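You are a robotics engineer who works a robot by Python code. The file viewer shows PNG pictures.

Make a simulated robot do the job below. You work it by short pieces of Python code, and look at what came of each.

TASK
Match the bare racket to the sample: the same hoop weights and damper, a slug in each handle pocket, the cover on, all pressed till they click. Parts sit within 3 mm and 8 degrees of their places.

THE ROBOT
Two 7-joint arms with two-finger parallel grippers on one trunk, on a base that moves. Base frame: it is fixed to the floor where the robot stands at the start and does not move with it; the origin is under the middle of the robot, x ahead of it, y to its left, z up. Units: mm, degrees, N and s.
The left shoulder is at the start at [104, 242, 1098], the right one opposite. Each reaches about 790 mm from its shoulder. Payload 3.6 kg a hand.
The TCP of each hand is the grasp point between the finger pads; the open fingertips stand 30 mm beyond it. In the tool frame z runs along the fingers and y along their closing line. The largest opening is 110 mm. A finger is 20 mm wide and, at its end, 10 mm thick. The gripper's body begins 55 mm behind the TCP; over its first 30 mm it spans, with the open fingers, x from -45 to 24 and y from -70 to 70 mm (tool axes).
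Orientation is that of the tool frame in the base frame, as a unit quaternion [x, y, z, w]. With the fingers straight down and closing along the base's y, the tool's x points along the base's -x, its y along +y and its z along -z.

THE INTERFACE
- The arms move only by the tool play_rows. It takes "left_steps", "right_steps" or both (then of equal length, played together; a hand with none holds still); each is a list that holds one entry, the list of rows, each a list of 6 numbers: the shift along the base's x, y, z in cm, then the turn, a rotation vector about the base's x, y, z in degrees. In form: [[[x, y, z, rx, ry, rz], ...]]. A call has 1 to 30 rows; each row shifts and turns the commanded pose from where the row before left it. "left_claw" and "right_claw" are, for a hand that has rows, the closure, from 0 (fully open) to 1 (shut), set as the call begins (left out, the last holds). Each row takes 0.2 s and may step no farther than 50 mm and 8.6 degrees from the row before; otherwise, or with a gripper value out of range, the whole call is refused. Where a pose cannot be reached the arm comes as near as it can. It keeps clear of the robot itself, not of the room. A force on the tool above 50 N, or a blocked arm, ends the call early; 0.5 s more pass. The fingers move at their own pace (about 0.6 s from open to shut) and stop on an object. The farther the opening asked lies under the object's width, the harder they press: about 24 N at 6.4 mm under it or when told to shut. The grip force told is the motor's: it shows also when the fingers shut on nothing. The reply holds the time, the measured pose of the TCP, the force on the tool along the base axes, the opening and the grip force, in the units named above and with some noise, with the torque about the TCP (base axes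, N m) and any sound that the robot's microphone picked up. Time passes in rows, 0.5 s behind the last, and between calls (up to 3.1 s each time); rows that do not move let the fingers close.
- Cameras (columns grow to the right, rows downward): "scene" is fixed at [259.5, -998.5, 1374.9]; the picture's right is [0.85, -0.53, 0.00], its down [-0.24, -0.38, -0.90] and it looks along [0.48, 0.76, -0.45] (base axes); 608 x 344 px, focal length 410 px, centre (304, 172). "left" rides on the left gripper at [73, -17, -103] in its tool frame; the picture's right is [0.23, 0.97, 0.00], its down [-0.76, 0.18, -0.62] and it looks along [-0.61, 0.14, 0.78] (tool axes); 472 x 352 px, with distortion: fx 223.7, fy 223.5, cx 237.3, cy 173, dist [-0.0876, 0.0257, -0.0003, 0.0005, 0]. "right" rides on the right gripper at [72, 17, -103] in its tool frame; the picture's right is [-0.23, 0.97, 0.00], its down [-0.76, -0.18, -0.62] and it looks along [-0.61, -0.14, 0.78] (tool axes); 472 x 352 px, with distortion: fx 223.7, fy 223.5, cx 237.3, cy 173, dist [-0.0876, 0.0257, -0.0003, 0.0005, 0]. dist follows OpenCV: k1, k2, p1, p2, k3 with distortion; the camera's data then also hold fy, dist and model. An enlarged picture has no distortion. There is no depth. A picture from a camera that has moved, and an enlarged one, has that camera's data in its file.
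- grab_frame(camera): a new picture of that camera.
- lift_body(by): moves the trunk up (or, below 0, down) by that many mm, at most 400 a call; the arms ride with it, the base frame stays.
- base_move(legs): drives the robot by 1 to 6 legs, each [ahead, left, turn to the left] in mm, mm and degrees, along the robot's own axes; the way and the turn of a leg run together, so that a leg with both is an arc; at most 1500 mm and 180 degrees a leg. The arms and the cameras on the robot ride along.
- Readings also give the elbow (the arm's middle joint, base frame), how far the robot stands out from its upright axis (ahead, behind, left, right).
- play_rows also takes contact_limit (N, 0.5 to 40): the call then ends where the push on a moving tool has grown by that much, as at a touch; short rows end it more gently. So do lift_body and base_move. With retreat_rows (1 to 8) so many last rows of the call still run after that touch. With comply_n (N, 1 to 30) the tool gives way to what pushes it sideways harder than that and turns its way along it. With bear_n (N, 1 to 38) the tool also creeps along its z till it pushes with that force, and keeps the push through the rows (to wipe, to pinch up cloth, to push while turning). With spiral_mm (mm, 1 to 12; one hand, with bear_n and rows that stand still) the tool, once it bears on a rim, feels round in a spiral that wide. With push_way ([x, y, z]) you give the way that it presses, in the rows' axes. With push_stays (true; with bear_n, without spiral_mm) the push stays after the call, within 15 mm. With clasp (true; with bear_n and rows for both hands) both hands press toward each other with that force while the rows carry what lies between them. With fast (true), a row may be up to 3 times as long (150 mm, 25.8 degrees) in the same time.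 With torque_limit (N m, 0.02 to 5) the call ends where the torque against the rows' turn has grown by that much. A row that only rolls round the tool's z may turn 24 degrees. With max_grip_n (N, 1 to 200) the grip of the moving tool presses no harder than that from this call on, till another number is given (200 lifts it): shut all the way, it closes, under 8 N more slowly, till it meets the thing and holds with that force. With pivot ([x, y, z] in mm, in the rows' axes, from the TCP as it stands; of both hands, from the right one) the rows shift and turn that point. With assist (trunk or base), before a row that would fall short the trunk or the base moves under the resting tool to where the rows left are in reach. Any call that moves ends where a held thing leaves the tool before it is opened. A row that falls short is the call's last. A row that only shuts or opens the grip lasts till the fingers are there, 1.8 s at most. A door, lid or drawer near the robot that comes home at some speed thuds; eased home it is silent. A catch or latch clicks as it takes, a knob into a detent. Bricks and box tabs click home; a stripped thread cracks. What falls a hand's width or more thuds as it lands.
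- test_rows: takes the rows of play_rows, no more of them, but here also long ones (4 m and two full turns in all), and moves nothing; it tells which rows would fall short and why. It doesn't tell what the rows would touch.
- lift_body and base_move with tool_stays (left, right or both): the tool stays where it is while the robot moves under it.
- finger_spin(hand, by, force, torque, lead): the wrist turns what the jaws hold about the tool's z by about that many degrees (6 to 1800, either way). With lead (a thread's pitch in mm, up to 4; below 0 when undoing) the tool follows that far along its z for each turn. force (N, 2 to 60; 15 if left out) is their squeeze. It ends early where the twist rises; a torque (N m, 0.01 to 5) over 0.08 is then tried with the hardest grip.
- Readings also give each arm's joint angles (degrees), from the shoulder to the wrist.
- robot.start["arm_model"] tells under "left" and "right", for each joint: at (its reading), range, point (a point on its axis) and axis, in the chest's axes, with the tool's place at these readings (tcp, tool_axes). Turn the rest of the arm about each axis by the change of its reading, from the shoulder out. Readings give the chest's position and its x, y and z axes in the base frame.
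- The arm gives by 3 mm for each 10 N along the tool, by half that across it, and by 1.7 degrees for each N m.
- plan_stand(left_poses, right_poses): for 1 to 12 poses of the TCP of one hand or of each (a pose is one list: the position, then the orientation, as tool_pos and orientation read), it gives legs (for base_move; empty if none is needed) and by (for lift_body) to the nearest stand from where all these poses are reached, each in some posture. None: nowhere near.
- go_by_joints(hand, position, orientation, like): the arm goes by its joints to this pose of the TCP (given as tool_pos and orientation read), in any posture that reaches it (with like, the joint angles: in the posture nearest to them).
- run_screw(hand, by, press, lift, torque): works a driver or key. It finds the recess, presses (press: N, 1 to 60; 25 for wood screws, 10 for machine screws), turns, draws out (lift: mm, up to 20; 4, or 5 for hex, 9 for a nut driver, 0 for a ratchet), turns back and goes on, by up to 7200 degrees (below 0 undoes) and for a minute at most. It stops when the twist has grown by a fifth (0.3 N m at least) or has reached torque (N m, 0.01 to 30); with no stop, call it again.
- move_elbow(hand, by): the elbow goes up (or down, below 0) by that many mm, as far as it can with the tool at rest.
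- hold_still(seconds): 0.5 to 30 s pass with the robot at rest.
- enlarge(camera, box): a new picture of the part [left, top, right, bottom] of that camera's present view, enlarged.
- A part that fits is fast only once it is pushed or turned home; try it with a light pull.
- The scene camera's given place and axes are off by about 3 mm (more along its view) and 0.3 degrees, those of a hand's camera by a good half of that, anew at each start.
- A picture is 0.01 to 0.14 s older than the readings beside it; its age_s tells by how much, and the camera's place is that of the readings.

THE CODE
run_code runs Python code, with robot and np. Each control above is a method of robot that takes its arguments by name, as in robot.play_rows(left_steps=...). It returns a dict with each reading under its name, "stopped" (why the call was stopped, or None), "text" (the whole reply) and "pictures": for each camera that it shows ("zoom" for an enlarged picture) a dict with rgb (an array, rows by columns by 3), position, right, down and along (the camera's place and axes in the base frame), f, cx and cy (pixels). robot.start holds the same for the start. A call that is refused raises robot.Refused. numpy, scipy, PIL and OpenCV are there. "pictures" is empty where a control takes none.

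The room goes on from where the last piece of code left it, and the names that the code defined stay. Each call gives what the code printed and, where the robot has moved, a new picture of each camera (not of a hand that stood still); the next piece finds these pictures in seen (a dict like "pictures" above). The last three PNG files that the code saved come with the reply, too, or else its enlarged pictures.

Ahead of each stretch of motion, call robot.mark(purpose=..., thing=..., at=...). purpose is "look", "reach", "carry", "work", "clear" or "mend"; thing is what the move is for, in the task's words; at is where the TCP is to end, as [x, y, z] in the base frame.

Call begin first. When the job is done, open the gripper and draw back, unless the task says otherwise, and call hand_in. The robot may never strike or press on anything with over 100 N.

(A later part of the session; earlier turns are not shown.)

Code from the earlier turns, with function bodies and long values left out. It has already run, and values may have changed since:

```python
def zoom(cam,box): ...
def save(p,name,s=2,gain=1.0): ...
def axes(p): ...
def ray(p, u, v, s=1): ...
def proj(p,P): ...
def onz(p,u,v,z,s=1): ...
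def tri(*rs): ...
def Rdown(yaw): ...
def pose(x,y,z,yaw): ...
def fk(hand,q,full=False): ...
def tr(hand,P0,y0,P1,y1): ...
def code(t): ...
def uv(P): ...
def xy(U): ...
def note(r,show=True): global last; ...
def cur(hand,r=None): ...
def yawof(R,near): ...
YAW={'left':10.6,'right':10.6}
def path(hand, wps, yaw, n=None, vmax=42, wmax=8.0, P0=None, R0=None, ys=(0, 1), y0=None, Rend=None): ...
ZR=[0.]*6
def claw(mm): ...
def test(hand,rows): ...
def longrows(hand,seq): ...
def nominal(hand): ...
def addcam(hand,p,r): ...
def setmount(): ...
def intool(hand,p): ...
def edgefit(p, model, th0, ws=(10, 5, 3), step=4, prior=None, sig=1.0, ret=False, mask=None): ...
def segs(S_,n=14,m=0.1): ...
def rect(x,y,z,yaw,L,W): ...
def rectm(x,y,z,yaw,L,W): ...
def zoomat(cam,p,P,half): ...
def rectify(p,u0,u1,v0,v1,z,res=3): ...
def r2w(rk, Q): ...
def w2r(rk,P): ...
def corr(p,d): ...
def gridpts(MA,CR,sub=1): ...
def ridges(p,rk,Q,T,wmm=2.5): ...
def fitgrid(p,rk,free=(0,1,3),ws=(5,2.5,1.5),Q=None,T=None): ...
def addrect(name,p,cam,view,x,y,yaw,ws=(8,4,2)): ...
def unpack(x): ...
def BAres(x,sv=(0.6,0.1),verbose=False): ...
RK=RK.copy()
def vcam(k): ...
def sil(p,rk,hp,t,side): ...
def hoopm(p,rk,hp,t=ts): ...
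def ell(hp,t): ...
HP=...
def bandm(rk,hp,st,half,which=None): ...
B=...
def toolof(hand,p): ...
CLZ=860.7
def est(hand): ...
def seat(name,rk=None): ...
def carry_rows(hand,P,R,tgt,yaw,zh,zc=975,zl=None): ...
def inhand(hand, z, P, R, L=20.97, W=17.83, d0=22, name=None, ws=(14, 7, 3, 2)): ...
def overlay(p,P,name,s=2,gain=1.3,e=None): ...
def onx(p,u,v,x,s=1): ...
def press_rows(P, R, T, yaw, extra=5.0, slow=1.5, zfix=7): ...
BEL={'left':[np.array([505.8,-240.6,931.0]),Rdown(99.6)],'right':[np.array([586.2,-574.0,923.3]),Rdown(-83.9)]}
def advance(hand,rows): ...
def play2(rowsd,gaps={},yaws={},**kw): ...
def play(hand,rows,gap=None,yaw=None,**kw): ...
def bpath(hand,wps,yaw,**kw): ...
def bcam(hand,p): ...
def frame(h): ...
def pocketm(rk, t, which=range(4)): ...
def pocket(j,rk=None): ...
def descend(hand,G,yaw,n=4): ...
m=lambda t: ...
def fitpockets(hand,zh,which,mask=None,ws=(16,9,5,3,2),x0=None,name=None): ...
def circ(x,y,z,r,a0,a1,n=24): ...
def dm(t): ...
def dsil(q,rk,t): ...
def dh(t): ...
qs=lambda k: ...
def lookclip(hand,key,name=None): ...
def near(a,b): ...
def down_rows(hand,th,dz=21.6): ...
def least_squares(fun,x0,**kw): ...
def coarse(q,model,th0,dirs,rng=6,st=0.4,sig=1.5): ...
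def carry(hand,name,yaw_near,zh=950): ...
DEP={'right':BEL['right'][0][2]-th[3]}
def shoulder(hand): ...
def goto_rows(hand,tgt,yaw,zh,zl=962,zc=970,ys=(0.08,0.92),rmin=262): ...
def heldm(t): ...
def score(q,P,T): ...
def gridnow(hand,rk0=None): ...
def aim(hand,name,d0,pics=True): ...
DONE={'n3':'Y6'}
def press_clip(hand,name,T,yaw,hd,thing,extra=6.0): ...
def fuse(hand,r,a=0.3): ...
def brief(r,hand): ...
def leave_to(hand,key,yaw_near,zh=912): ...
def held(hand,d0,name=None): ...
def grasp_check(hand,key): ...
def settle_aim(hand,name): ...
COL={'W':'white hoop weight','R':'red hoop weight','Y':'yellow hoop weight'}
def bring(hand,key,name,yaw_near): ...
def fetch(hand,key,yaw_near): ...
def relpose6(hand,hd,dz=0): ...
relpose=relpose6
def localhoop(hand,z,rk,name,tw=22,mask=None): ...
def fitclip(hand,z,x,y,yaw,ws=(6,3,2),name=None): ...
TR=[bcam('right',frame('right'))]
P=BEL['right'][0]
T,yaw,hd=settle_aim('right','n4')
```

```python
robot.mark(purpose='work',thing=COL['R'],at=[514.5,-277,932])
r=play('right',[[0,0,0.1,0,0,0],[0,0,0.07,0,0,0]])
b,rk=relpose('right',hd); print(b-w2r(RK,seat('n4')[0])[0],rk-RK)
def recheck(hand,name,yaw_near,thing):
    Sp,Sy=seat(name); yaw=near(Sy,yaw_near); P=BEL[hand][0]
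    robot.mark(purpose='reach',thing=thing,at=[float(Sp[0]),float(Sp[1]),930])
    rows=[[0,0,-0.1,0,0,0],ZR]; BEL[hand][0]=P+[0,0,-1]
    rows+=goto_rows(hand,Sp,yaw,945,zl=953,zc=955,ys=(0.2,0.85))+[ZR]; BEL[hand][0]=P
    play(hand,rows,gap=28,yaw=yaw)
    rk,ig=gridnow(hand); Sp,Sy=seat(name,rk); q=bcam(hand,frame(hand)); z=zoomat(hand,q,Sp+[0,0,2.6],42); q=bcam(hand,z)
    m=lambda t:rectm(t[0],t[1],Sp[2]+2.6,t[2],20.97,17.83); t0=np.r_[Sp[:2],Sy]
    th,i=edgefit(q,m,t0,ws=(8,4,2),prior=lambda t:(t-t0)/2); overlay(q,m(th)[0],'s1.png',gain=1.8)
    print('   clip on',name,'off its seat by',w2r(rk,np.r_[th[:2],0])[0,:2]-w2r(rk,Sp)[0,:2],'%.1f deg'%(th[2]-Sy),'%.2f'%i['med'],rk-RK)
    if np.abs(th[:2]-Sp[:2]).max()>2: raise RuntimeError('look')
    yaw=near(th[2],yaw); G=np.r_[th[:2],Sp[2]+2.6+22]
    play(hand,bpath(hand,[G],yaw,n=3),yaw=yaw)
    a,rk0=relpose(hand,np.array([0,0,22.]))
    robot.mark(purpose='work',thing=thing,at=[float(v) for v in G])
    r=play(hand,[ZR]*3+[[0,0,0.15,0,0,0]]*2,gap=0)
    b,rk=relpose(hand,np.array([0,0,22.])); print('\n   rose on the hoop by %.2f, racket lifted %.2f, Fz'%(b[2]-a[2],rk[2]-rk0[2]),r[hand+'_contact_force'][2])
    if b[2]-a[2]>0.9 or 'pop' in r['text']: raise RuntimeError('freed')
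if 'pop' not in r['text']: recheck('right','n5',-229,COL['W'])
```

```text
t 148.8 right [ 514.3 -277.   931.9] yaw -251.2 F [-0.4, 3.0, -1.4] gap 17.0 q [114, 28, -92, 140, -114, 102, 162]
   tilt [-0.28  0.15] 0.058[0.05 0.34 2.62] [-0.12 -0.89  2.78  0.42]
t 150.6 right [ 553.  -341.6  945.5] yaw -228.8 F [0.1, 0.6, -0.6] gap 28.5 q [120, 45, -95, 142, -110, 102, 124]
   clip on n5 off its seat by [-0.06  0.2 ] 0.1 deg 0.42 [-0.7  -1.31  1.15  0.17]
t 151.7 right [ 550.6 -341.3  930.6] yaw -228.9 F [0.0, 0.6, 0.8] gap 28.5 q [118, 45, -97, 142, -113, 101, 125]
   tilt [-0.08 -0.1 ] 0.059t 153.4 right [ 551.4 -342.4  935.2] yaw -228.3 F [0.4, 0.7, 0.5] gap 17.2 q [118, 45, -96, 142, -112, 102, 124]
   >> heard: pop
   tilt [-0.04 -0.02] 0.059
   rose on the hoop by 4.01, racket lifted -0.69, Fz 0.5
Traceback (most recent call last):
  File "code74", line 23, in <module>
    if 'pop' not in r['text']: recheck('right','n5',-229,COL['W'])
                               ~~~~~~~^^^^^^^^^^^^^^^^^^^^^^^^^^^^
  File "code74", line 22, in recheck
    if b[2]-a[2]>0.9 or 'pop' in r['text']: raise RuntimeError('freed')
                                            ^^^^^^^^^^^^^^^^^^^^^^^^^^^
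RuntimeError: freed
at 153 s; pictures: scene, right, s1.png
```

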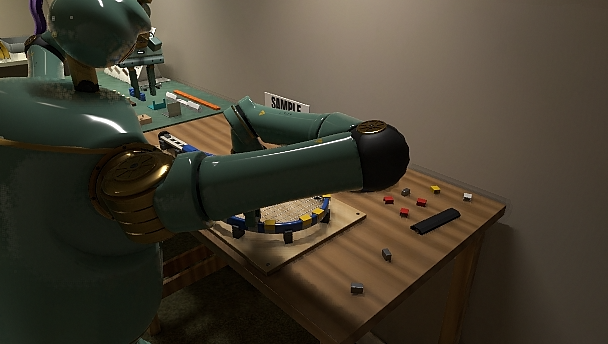

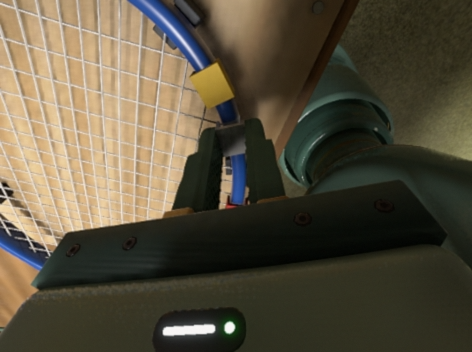

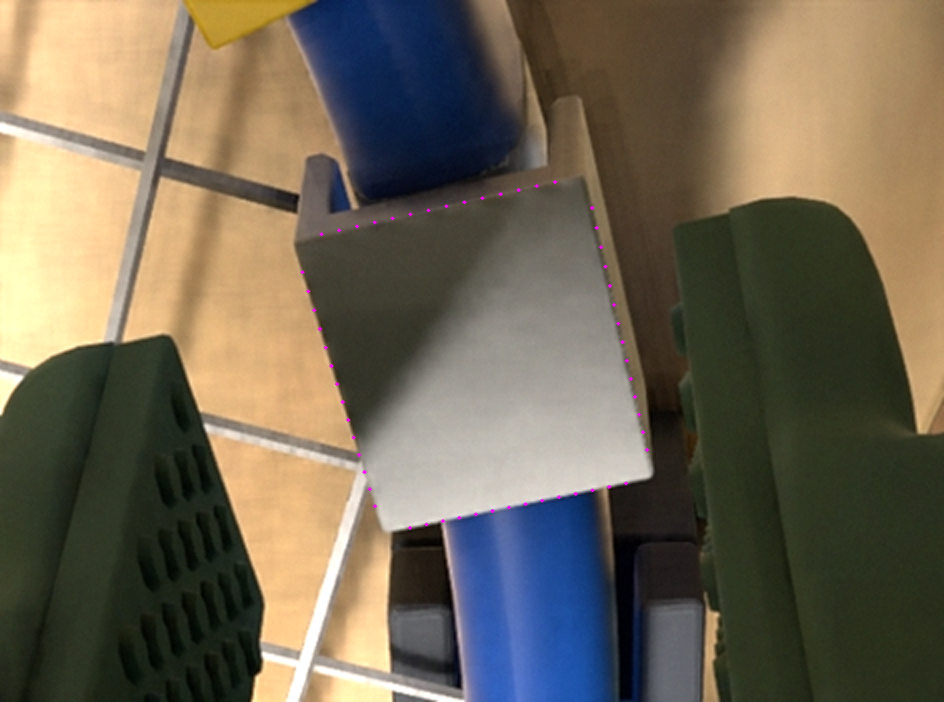

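```python
def press_clip(hand,name,T,yaw,hd,thing,extra=6.0):
    P,R=BEL[hand]
    robot.mark(purpose='work',thing=thing,at=[float(v) for v in T])
    r=play(hand,press_rows(P,R,T,yaw,extra=extra,zfix=min(7,P[2]-T[2]-11)),yaw=yaw,contact_limit=24)
    a,rk0=relpose(hand,hd,-4); s0=w2r(RK,seat(name)[0])[0]
    print('   seated',a-s0)
    if 'snap' not in r['text'] or r['stopped']: raise RuntimeError('no snap')
    z0=rk0[2]-0  # strings' height as seen from the aim, which lies under the tool
    gz=np.clip(r[hand+'_contact_force'][2]*0.44,4,9); up=float(gz+3.0)/10
    r=play(hand,[[0,0,up*0.4,0,0,0],[0,0,up*0.3,0,0,0],[0,0,up*0.18,0,0,0],[0,0,up*0.12,0,0,0]])
    b,rk=relpose(hand,hd,1); print('   after pull',b-s0,'rose on the hoop by %.2f'%(b[2]-a[2]),'racket dz %.1f'%(rk[2]-RK[2]),'Fz',r[hand+'_contact_force'][2])
    return not(b[2]-a[2]>0.8 or 'pop' in r['text'])
def redo(hand,name,thing):
    P=BEL[hand][0]
    robot.mark(purpose='work',thing=thing,at=[float(P[0]),float(P[1]),951])
    play(hand,bpath(hand,[[P[0],P[1],952]],YAW[hand],n=4))
    T,yaw,hd=settle_aim(hand,name)
    return press_clip(hand,name,T,yaw,hd,thing)
DEP['right']=22.3
ok=redo('right','n5',COL['W']); print(ok)
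```

```text
t 154.5 right [ 551.5 -342.5  951.7] yaw -228.3 F [0.5, -0.2, 0.6] gap 17.2 q [120, 45, -96, 142, -110, 102, 123]
aim n5 held [ 0.71 -0.15 22.3 ] 0.30 | grid [-0.16 -1.51  1.16  0.12] 168 0.07 | local [0.07 0.03 0.05] 0.20 15 | move [ -0.17   0.08 -20.71] -0.2
t 157.2 right [ 551.4 -341.9  929.8] yaw -228.9 F [1.8, -0.4, 15.7] gap 17.2 q [117, 44, -98, 142, -114, 101, 126]
   >> heard: snap
   reading-belief [ 0.03  0.48 -2.09] [-0.28 -0.42 -0.21]
   tilt [0.17 0.48] 0.068   seated [-0.1   0.17  2.48]
t 158.2 right [ 550.6 -341.1  935.1] yaw -228.9 F [0.3, 2.7, -2.4] gap 17.2 q [118, 45, -97, 143, -113, 101, 125]
   tilt [-0.45  0.71] 0.063   after pull [-0.22  0.07  2.9 ] rose on the hoop by 0.42 racket dz 2.6 Fz -2.4
True
at 158 s; pictures: scene, s1.png, s2.png
```

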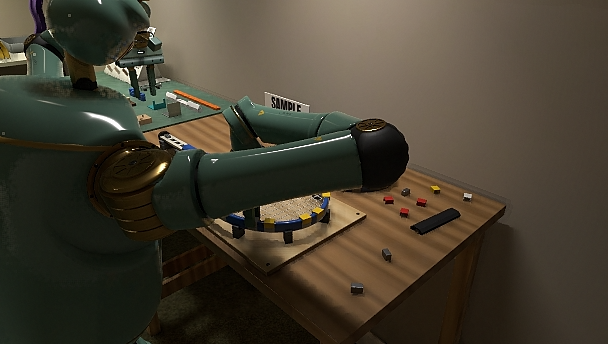

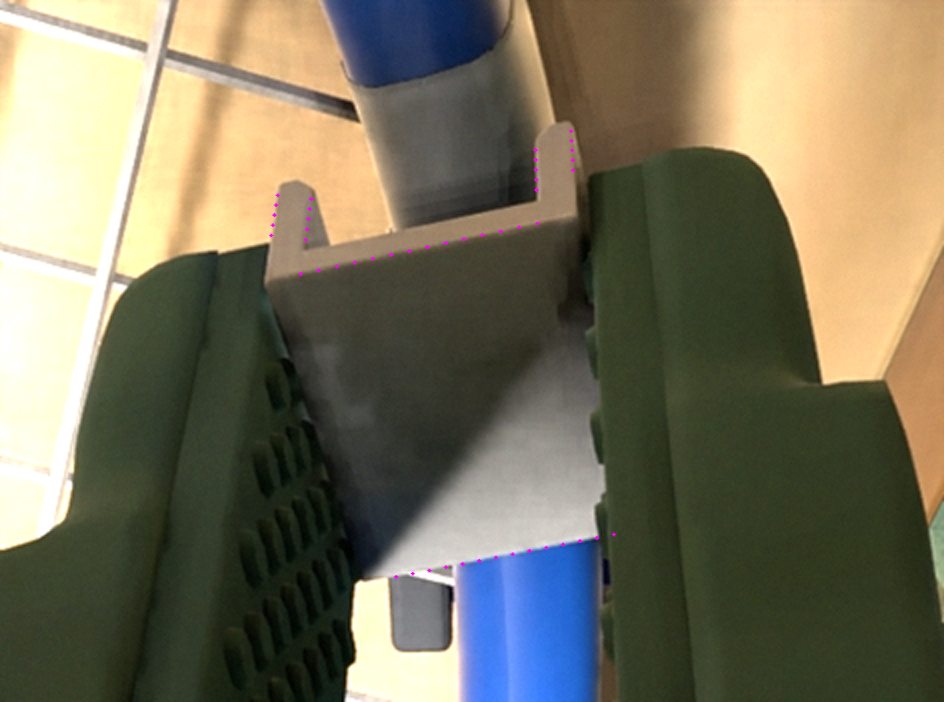

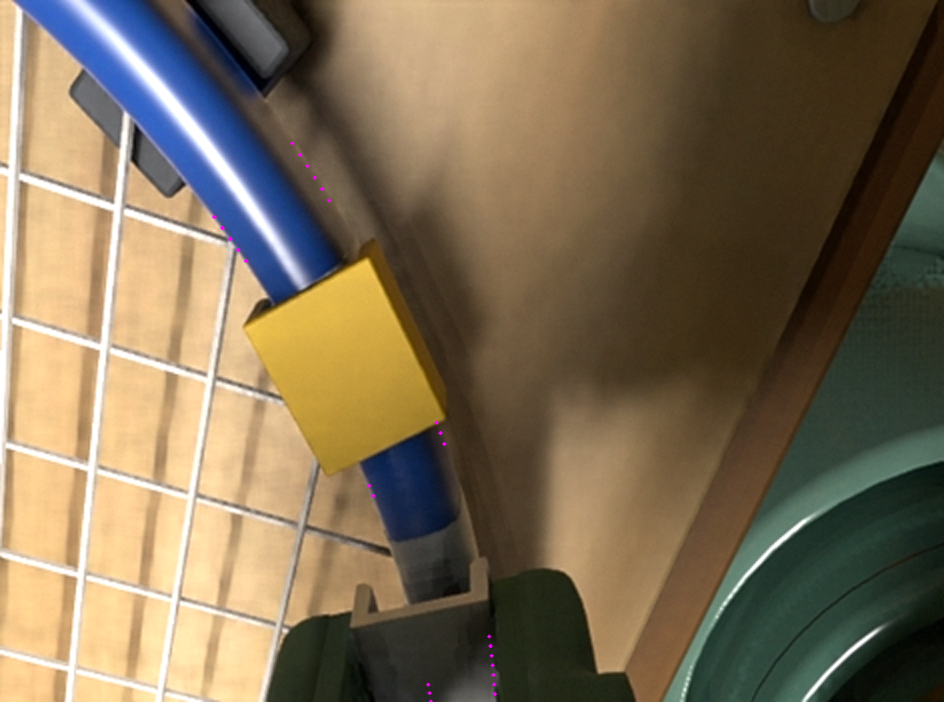

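```python
import inspect
def localhoop(hand,z,rk,name,tw=22,mask=None):
    q=bcam(hand,z); t0=B[int(name[1])-1]*(1 if name[0]=='f' else -1)
    Sp,Sy=seat(name,rk); c,s=np.cos(np.radians(Sy)),np.sin(np.radians(Sy))
    t_=np.radians(t0+np.arange(-tw,tw+.1,0.6))
    a=hoopm(q,rk,HP,t_); b=bandm(rk,HP,B[:7],B[7])
    k=np.linalg.norm(b[0]-Sp,axis=1)<55; P=np.vstack([a[0],b[0][k]]);T=np.vstack([a[1],b[1][k]])
    N=ell(HP,t_)[2]; N=r2w(rk,N)-r2w(rk,N*0); W=np.vstack([N,-N,np.zeros((k.sum(),3))])
    keep=np.ones(len(P),bool)
    for d in DONE:
        if d!=name: keep&=np.linalg.norm(P[:,:2]-seat(d,rk)[0][:2],axis=1)>16
    P,T,W=P[keep],T[keep],W[keep]
    m=lambda t:(P+np.array([c*t[0]-s*t[1],s*t[0]+c*t[1],0])+W*t[2],T)
    th,i=edgefit(q,m,[0,0,0.3],ws=(4,2.5,2),prior=lambda t:(t-[0,0,0.3])/0.7,mask=mask)
    return th,i,m,q
recheck('right','f7',-158,COL['Y'])
```

```text
t 161.8 right [ 685.8 -381.8  944.6] yaw -158.7 F [0.3, 0.0, 0.1] gap 28.3 q [126, 50, -109, 118, -108, 98, 24]
   clip on f7 off its seat by [-0.33 -0.07] 0.4 deg 0.31 [-2.22 -1.46  0.31  0.01]
t 162.7 right [ 683.3 -382.5  929.8] yaw -158.1 F [-0.4, 0.1, 0.3] gap 28.3 q [124, 50, -110, 119, -110, 96, 25]
   tilt [-0.27  0.12] 0.067t 164.3 right [ 683.9 -383.   932.5] yaw -158.1 F [0.3, 1.0, -1.9] gap 17.3 q [124, 50, -110, 119, -110, 96, 25]
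   tilt [-0.35 -0.02] 0.056
   rose on the hoop by -0.21, racket lifted 2.65, Fz -1.9
at 164 s; pictures: scene, right, s1.png
```

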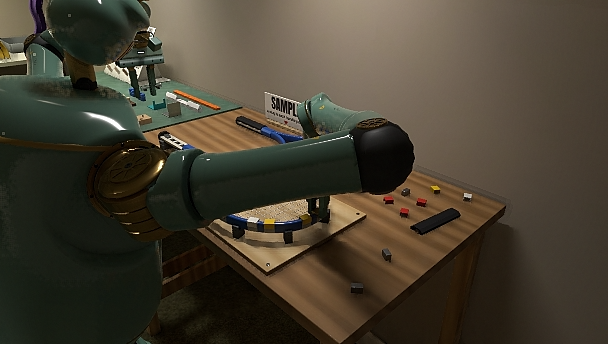

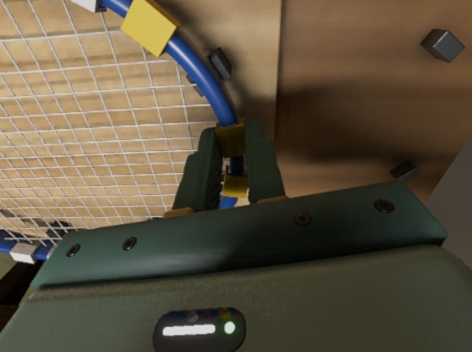

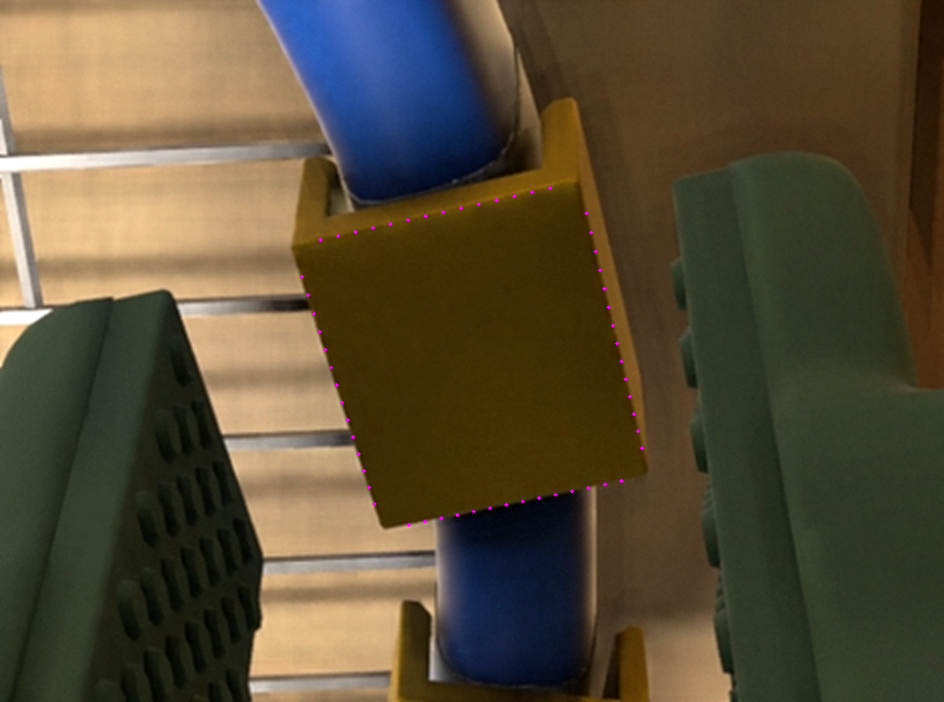

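```python
recheck('right','f6',-122,COL['Y'])
fetch('right','R3',-143)
T,yaw,hd=bring('right','R3','n2',-89)
TR.append(bcam('right',frame('right')))
```

```text
t 166.7 right [ 742.4 -330.9  944.8] yaw -122.0 F [0.0, 0.4, -0.5] gap 28.3 q [124, 37, -110, 100, -104, 96, -17]
   clip on f6 off its seat by [-0.29 -0.51] -0.0 deg 0.44 [-1.91 -1.87  0.27  0.34]
t 167.7 right [ 741.9 -333.9  929.6] yaw -121.5 F [-0.1, -0.8, 0.0] gap 28.3 q [122, 38, -110, 102, -106, 94, -16]
   tilt [-0.41  0.22] 0.059t 169.2 right [ 740.5 -334.9  933.2] yaw -121.5 F [0.0, 0.9, 0.1] gap 17.2 q [122, 38, -110, 102, -105, 94, -16]
   >> heard: pop
   tilt [-0.41  0.21] 0.057
   rose on the hoop by 3.63, racket lifted -0.43, Fz 0.1
Traceback (most recent call last):
  File "code77", line 2, in <module>
    recheck('right','f6',-122,COL['Y'])
    ~~~~~~~^^^^^^^^^^^^^^^^^^^^^^^^^^^^
  File "code74", line 22, in recheck
    if b[2]-a[2]>0.9 or 'pop' in r['text']: raise RuntimeError('freed')
                                            ^^^^^^^^^^^^^^^^^^^^^^^^^^^
RuntimeError: freed
at 169 s; pictures: scene, right, s1.png
```

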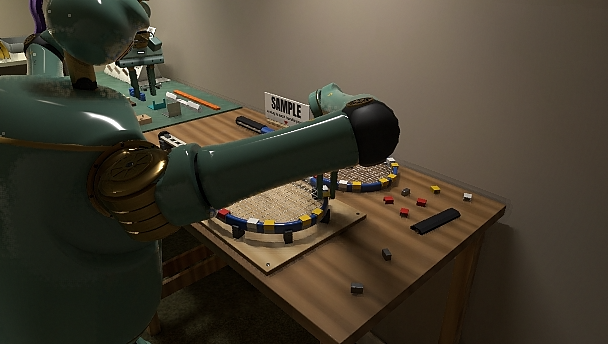

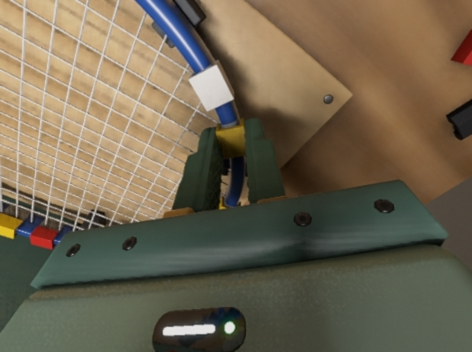

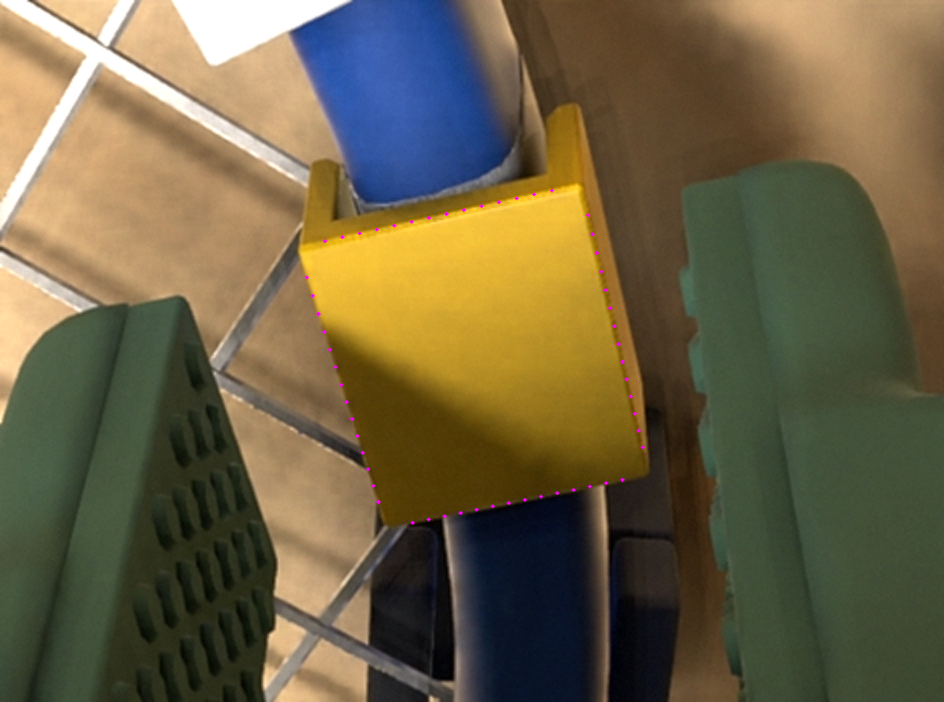

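```python
def press_clip(hand,name,T,yaw,hd,thing,extra=6.0,net=3.5):
    P,R=BEL[hand]
    robot.mark(purpose='work',thing=thing,at=[float(v) for v in T])
    r=play(hand,press_rows(P,R,T,yaw,extra=extra,zfix=min(7,P[2]-T[2]-11)),yaw=yaw,contact_limit=24)
    a,rk0=relpose(hand,hd,-4); s0=w2r(RK,seat(name)[0])[0]
    print('   seated',a-s0)
    if 'snap' not in r['text'] or r['stopped']: raise RuntimeError('no snap')
    gz=np.clip(r[hand+'_contact_force'][2]*0.42,4,9); up=float(gz+net)/10
    r=play(hand,[[0,0,up*0.45,0,0,0],[0,0,up*0.33,0,0,0],[0,0,up*0.22,0,0,0],ZR,ZR])
    b,rk=relpose(hand,hd,2); print('   after pull',b-s0,'rose on the hoop by %.2f'%(b[2]-a[2]),'racket dz %.1f'%(rk[2]-RK[2]),'mean F',r.get(hand+'_mean force'))
    ok=not(b[2]-a[2]>0.9 or 'pop' in r['text'])
    if ok: play(hand,[[0,0,-(net-0.7)/10,0,0,0]])
    return ok
DEP['right']=22.2
ok=redo('right','f6',COL['Y']); print(ok)
```

```text
t 170.4 right [ 740.1 -333.7  952.6] yaw -121.5 F [0.0, -0.8, -0.8] gap 17.2 q [125, 38, -110, 101, -104, 97, -18]
aim f6 held [-0.64 -0.16 22.2 ] 0.40 | grid [-1.91 -1.89 -0.56  0.05] 192 0.09 | local [-0.22 -0.42  0.41] 0.21 38 | move [  0.25   0.08 -22.83] -0.3
t 173.0 right [ 741.3 -334.6  931.1] yaw -122.1 F [-0.5, -2.5, 13.6] gap 17.2 q [122, 38, -110, 101, -106, 94, -16]
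   >> heard: snap
   tilt [-0.48  0.16] 0.061   seated [-0.52 -0.76  1.97]
t 174.1 right [ 740.7 -334.2  932.3] yaw -122.1 F [-0.4, -0.2, -0.7] gap 17.2 q [122, 38, -110, 102, -106, 95, -16]
   tilt [-0.45 -0.27] 0.061   after pull [-0.51 -0.78  2.01] rose on the hoop by 0.04 racket dz 2.1 mean F [-0.04, 0.15, -1.25]
t 174.9 right [ 742.2 -334.1  929.9] yaw -122.1 F [0.9, -1.0, 1.2] gap 17.2 q [122, 38, -110, 101, -106, 94, -16]
True
at 175 s; pictures: scene, right, s1.png, s2.png
```

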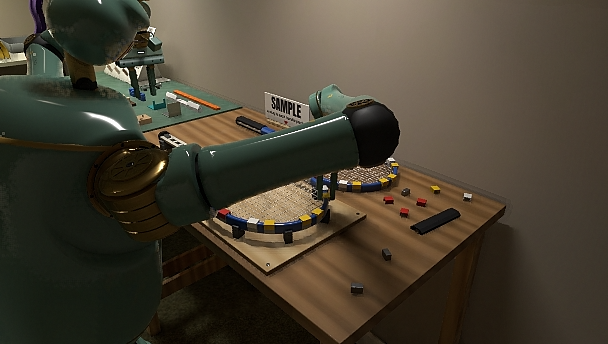

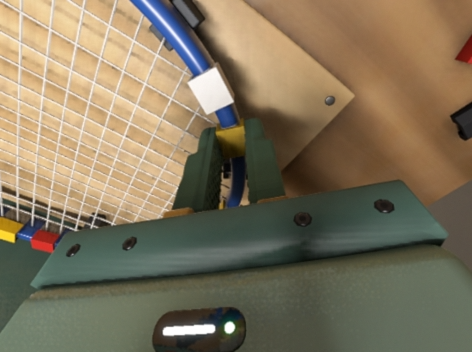

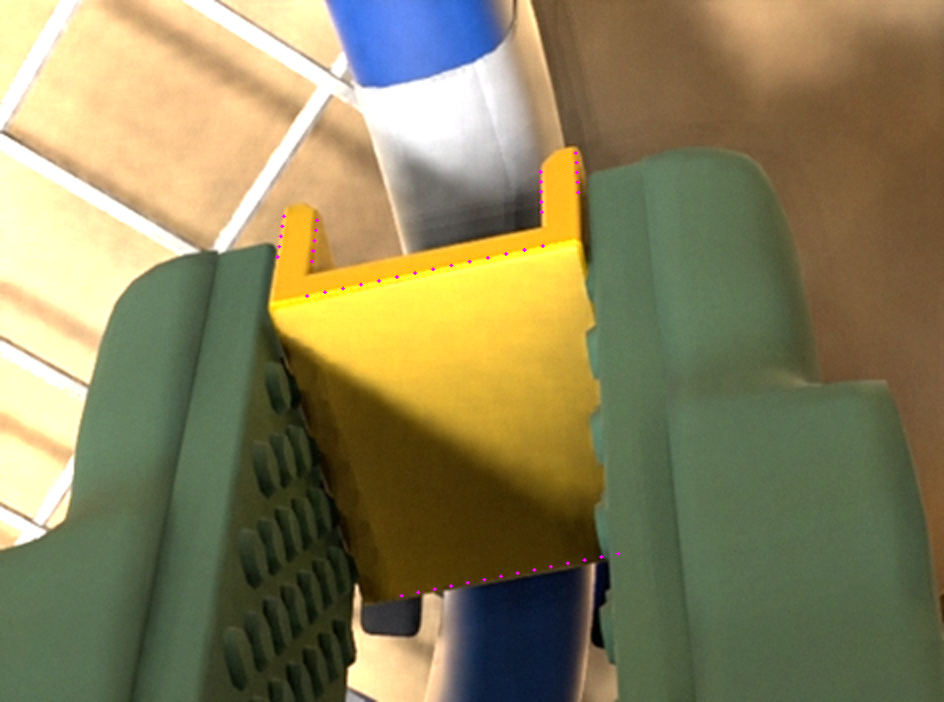

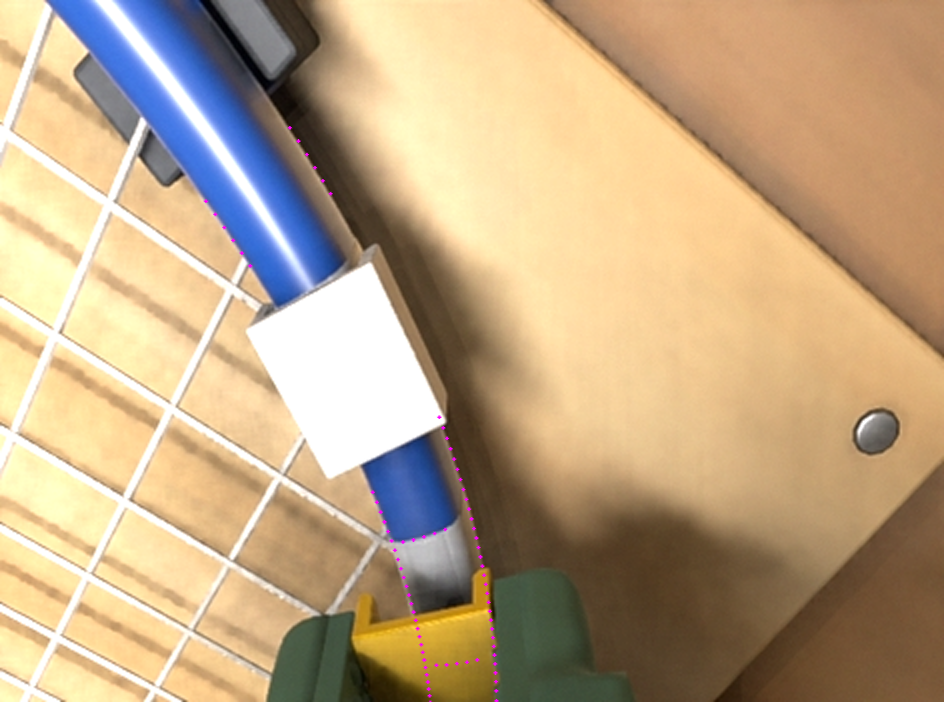

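```python
Cp=r2w(RK,[-0.5,330,14])[0]; print(Cp)
robot.mark(purpose='reach',thing='bare racket',at=[float(Cp[0]),float(Cp[1]),938])
rows=bpath('left',[[Cp[0],Cp[1],1010],[Cp[0],Cp[1],950]],101.2,vmax=36)
r=play('left',rows,gap=0,yaw=101.2)
z=zoom('left',[150,40,330,175]); q=bcam('left',z)
overlay(q,r2w(RK,np.array([[a,b,14] for a in (-7,0,7) for b in (316,320,330,340)],float)),'s1.png',gain=1.6)
save(zoom('scene',[150,115,230,160]),'s2.png',gain=1.6)
```

```text
[569.79 104.71 907.48]
t 176.8 left [569.7 106.4 950.5] yaw 101.3 F [0.5, 0.9, 0.2] gap 0.1 q [124, 64, -105, 123, -115, 107, -66]
   reading-belief [ 0.24  1.92 -0.03] [0.05 0.08 0.06]
at 177 s; pictures: scene, left, s1.png, s2.png
```

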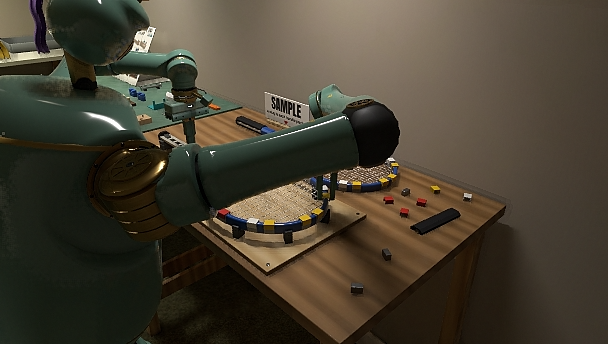

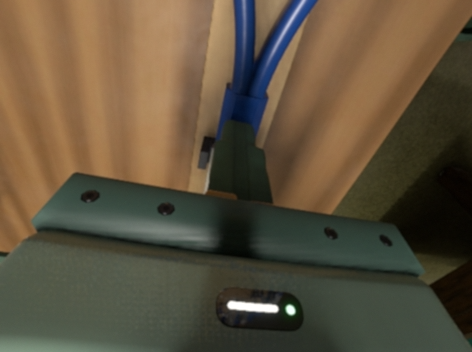

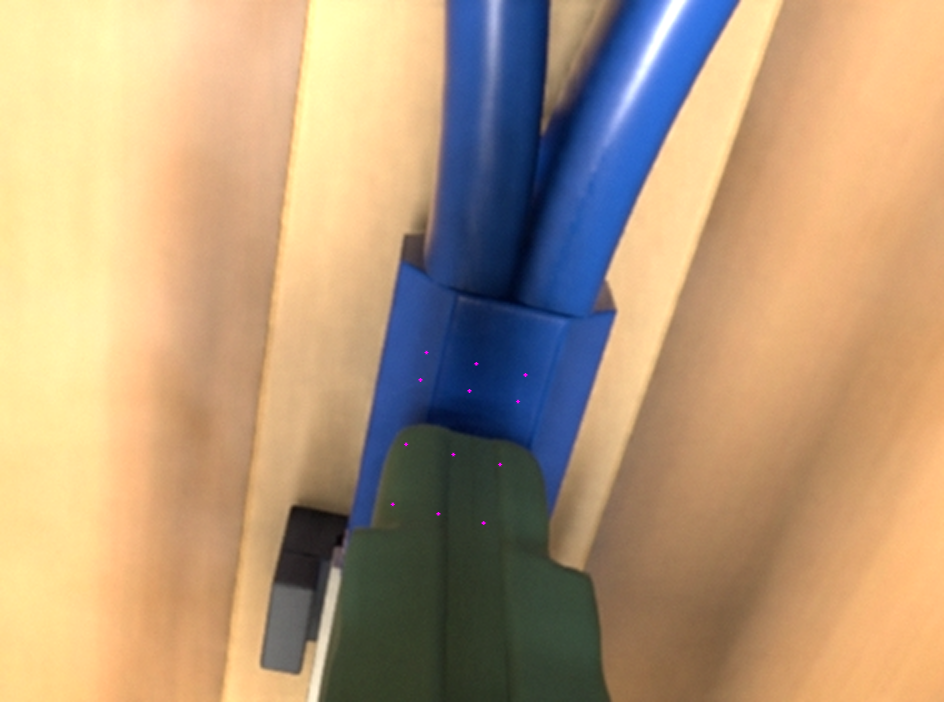

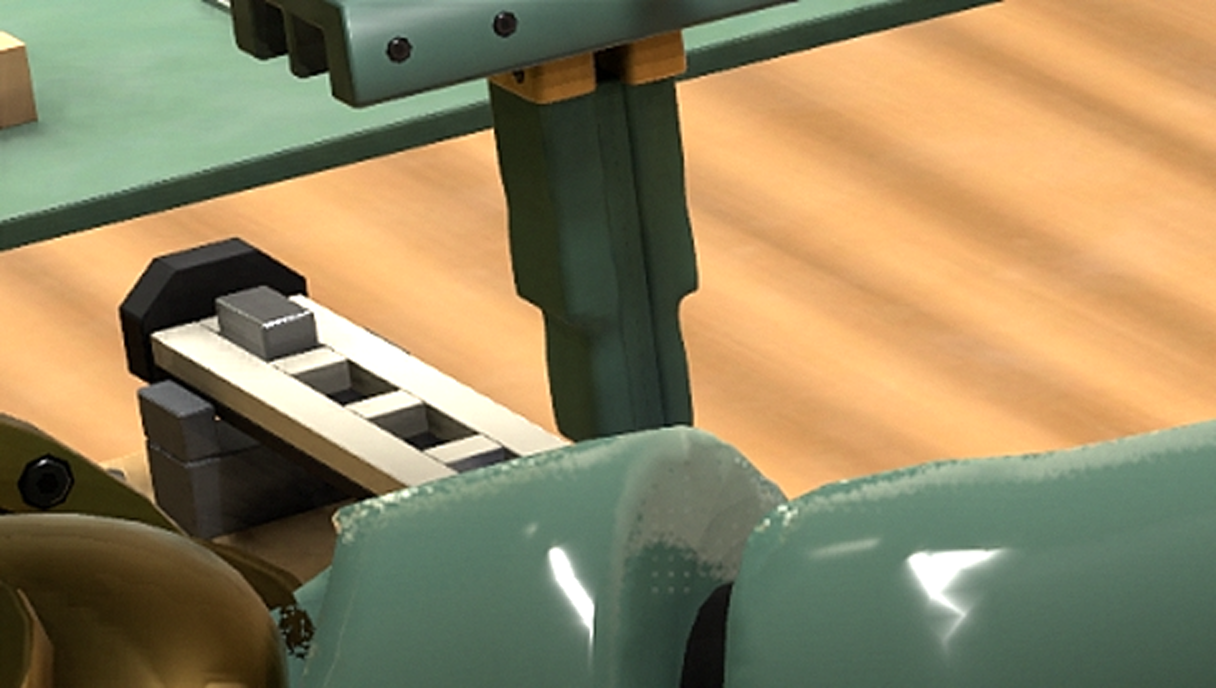

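```python
Cp=r2w(RK,[-2.8,321,14])[0]; P=BEL['left'][0]
robot.mark(purpose='work',thing='bare racket',at=[float(Cp[0]),float(Cp[1]),937.5])
rows=[[float((Cp[0]-P[0])/20),float((Cp[1]-P[1])/20),-0.35,0,0,0]]*2+[[0,0,-0.3,0,0,0]]*3+[[0,0,-0.22,0,0,0]]*4
r=play('left',rows,contact_limit=34); print(r['right_contact_force'])
hd=np.array([-0.64,-0.16,22.2]); a,rk0=relpose('right',hd); print(a,rk0-RK)
robot.mark(purpose='work',thing=COL['Y'],at=[741,-334,930])
r=play('right',[[0,0,0.13,0,0,0]]*2+[ZR]*2); print(r['right_mean force'],r['left_mean force'])
b,rk=relpose('right',hd); print(b-a,rk-rk0)
```

```text
t 178.9 left [568.6  94.1 938.6] yaw 101.2 F [-4.6, 6.3, 32.2] gap 0.1 q [125, 63, -108, 124, -114, 103, -62]
   reading-belief [ 0.08 -1.75 -1.35] [ 0.13 -0.27 -0.05]
[3.7, 1.4, -0.6]
   tilt [-0.46  0.31] 0.054[  83.81 -133.08   13.36] [-1.8  -1.91  0.58  0.19]
t 180.6 right [ 740.8 -333.4  932.7] yaw -122.1 F [0.4, -0.5, -1.0] gap 17.2 q [123, 37, -112, 101, -104, 94, -16]
   >> heard: pop
[0.19, 0.17, -0.21] [-3.61, 6.02, 30.76]
   tilt [-0.34  0.23] 0.071[0.37 0.23 2.74] [-0.06  0.13  0.09 -0.08]
at 181 s; pictures: scene, left
```

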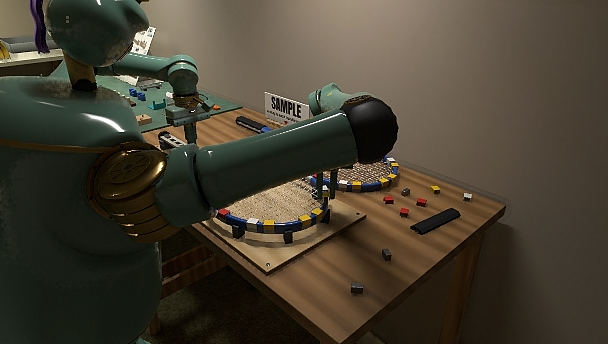

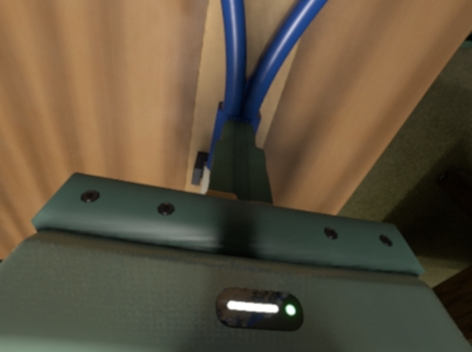

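```python
def press_only(hand,name,T,yaw,hd,thing,extra=6.0):
    P,R=BEL[hand]
    robot.mark(purpose='work',thing=thing,at=[float(v) for v in T])
    r=play(hand,press_rows(P,R,T,yaw,extra=extra,zfix=min(7,P[2]-T[2]-11)),yaw=yaw,contact_limit=26)
    a,rk0=relpose(hand,hd,-4); print('   seated',a-w2r(RK,seat(name)[0])[0])
    if 'snap' not in r['text'] or r['stopped']: raise RuntimeError('no snap')
    return r,a
def rawplay(hand,rows,**kw):
    r=robot.play_rows(**{hand+'_steps':[rows]},**kw); note(r,False); advance(hand,rows)
    snd=[l for l in r['text'].split('\n') if 'heard' in l or 'stopped' in l]
    print('   z %.1f'%BEL[hand][0][2],'mean',r.get(hand+'_mean force'),'T',r[hand+'_torque'],snd); return r
P=BEL['right'][0]
robot.mark(purpose='work',thing=COL['Y'],at=[float(P[0]),float(P[1]),951])
play('right',bpath('right',[[P[0],P[1],950]],YAW['right'],n=4))
T,yaw,hd=settle_aim('right','f6')
r,a=press_only('right','f6',T,yaw,hd,COL['Y'])
F=r['right_contact_force'][2]; up=F*0.37/10
r=rawplay('right',[[0,0,up*0.6,0,0,0],[0,0,up*0.4,0,0,0],ZR,ZR])
for k in range(8):
    if r['right_mean force'][2]<-4.2 or 'pop' in r['text']: break
    r=rawplay('right',[[0,0,0.045,0,0,0],ZR,ZR])
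b,rk=relpose('right',hd); print(b-a,rk-RK)
```

```text
t 181.8 right [ 740.5 -333.   950.2] yaw -121.6 F [-0.1, -0.2, -0.7] gap 17.2 q [125, 37, -111, 101, -103, 95, -18]
aim f6 held [-0.64 -0.2  22.2 ] 0.43 | grid [-1.18 -1.36  0.3  -0.15] 192 0.10 | local [-0.2  -0.34  0.39] 0.18 36 | move [  0.39  -0.33 -19.74] -0.3
t 184.2 right [ 741.2 -332.7  929.2] yaw -121.8 F [-1.5, -1.3, 10.1] gap 17.2 q [123, 37, -112, 101, -104, 93, -16]
   >> heard: snap
   tilt [-0.41  0.2 ] 0.067   seated [-0.58 -0.72  1.91]
   z 928.0 mean [-0.86, -0.62, 3.43] T [0.03, 0.1, 0.02] []
   z 928.4 mean [-0.96, 0.39, 3.3] T [0.04, 0.07, 0.03] []
   z 928.9 mean [-1.06, 0.15, 1.09] T [0.04, 0.07, 0.01] []
   z 929.3 mean [-1.44, 0.58, 0.89] T [0.07, 0.08, 0.01] []
   z 929.8 mean [-1.65, 0.14, -1.52] T [0.09, 0.1, -0.02] []
   z 930.2 mean [-1.75, 0.58, -1.77] T [0.05, 0.09, 0.01] []
   z 930.7 mean [-1.89, 0.84, -4.62] T [0.07, 0.05, 0.02] []
   tilt [-0.34  0.15] 0.069[ 0.02 -0.02  0.14] [-1.18 -1.36  1.26 -0.01]
at 189 s; pictures: scene, s1.png, s2.png
```

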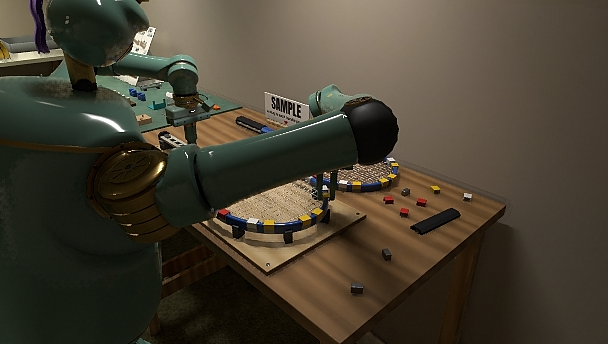

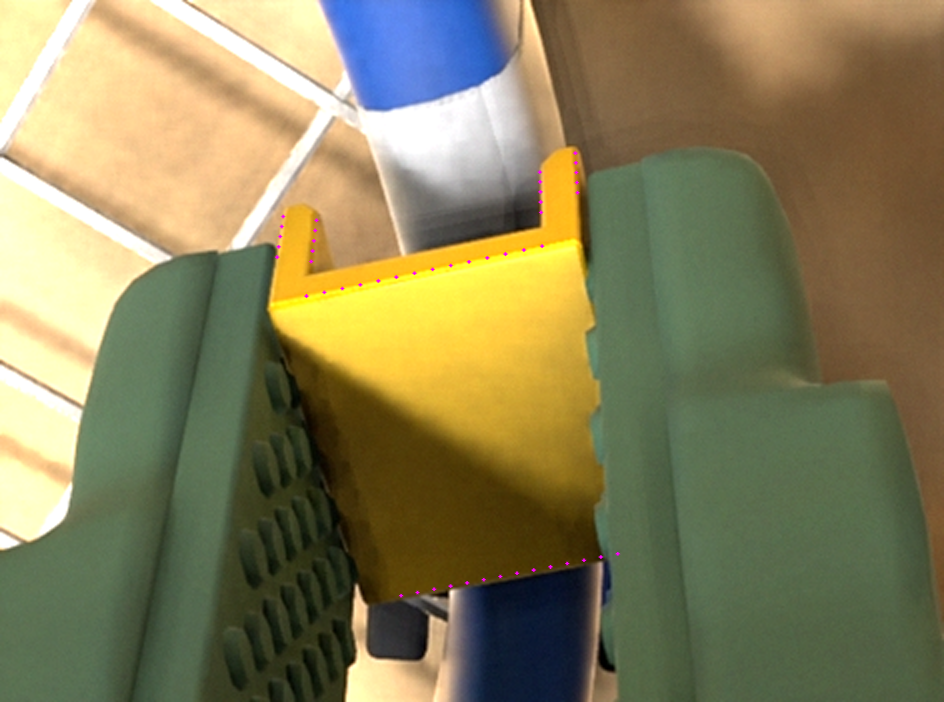

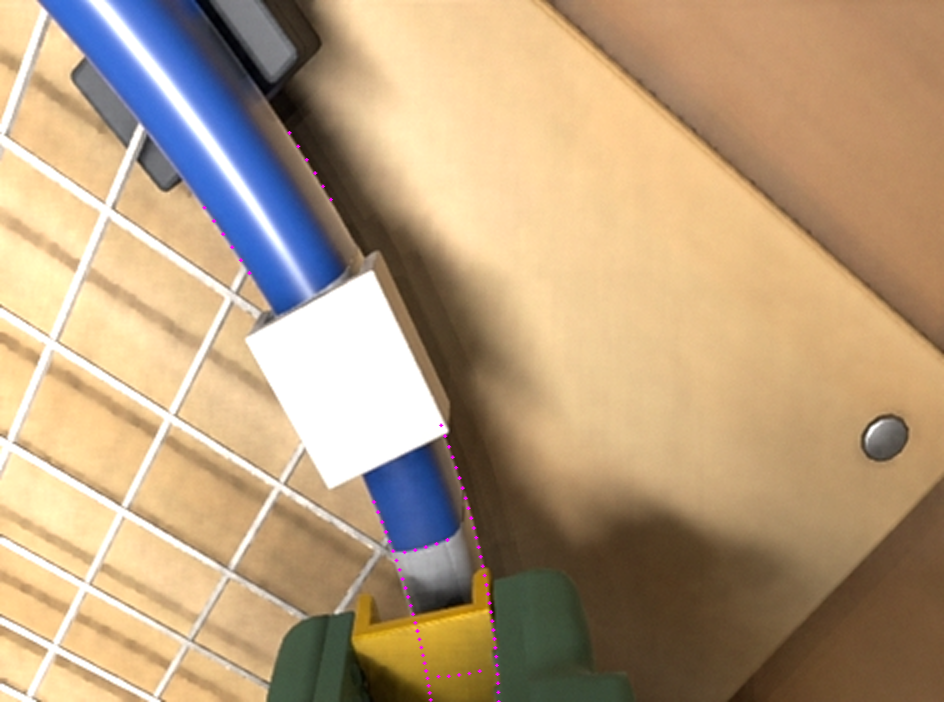

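```python
for k in range(3):
    r=rawplay('right',[[0,0,0.08,0,0,0],ZR,ZR])
    if r['right_mean force'][2]<-8 or 'pop' in r['text']: break
b,rk=relpose('right',hd); print(b-a,rk-RK)
```

```text
z 931.5 mean [-0.51, 0.62, 0.22] T [0.03, 0.03, 0.01] ['heard: pop']
   tilt [-0.25  0.2 ] 0.057[ 0.49 -0.14  3.04] [-1.47 -1.28 -0.48 -0.01]
at 190 s; pictures: scene
```

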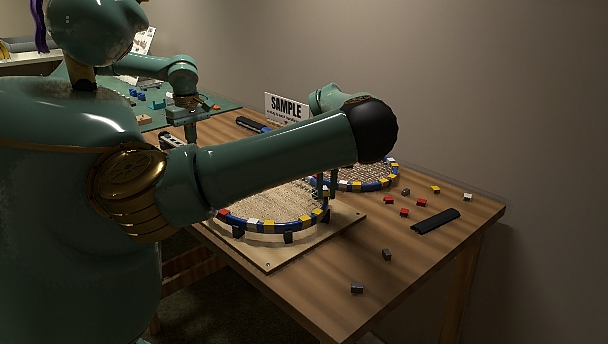

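```python
def light_pull(hand,F,hd,a,goal=2.3):
    up=F*0.42/10
    r=rawplay(hand,[[0,0,up*0.6,0,0,0],[0,0,up*0.4,0,0,0],ZR,ZR]) if F>3 else None
    f=r[hand+'_mean force'][2] if r else F
    for k in range(3):
        if f<-goal+0.8 or (r and 'pop' in r['text']): break
        r=rawplay(hand,[[0,0,float(np.clip((f+goal)/2.9,0.4,2))/10,0,0,0],ZR,ZR]); f=r[hand+'_mean force'][2]
    b,rk=relpose(hand,hd); print('  rose %.2f pull %.1f'%(b[2]-a[2],f))
    return b[2]-a[2]<0.8 and 'pop' not in r['text']
P=BEL['right'][0]
robot.mark(purpose='mend',thing=COL['Y'],at=[float(P[0]),float(P[1]),930])
play('right',bpath('right',[[P[0],P[1],949]],YAW['right'],n=4))
T,yaw,hd=settle_aim('right','f6')
r,a=press_only('right','f6',T,yaw,hd,COL['Y'],extra=7)
ok=light_pull('right',r['right_contact_force'][2],hd,a); print(ok)
```

```text
t 191.2 right [ 741.2 -333.4  950.3] yaw -121.8 F [0.4, 0.3, -0.4] gap 17.2 q [125, 37, -111, 101, -103, 96, -18]
aim f6 held [-0.64 -0.22 22.2 ] 0.27 | grid [-1.48 -1.19  0.05  0.03] 193 0.08 | local [-0.3  -0.37  0.39] 0.20 36 | move [  0.04   0.25 -19.32] 0.2
t 193.7 right [ 741.9 -333.1  930.6] yaw -121.8 F [-1.7, -3.1, 17.7] gap 17.2 q [123, 37, -111, 101, -105, 93, -16]
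   >> heard: snap
   tilt [-0.41  0.34] 0.071   seated [-0.59 -0.71  2.01]
   z 930.4 mean [0.29, 3.16, -1.48] T [0.09, 0.01, -0.02] []
   z 930.8 mean [-1.35, 1.94, -1.67] T [0.05, 0.05, 0.05] []
   tilt [-0.4   0.14] 0.052  rose -0.22 pull -1.7
True
at 195 s; pictures: scene, right, s1.png, s2.png
```

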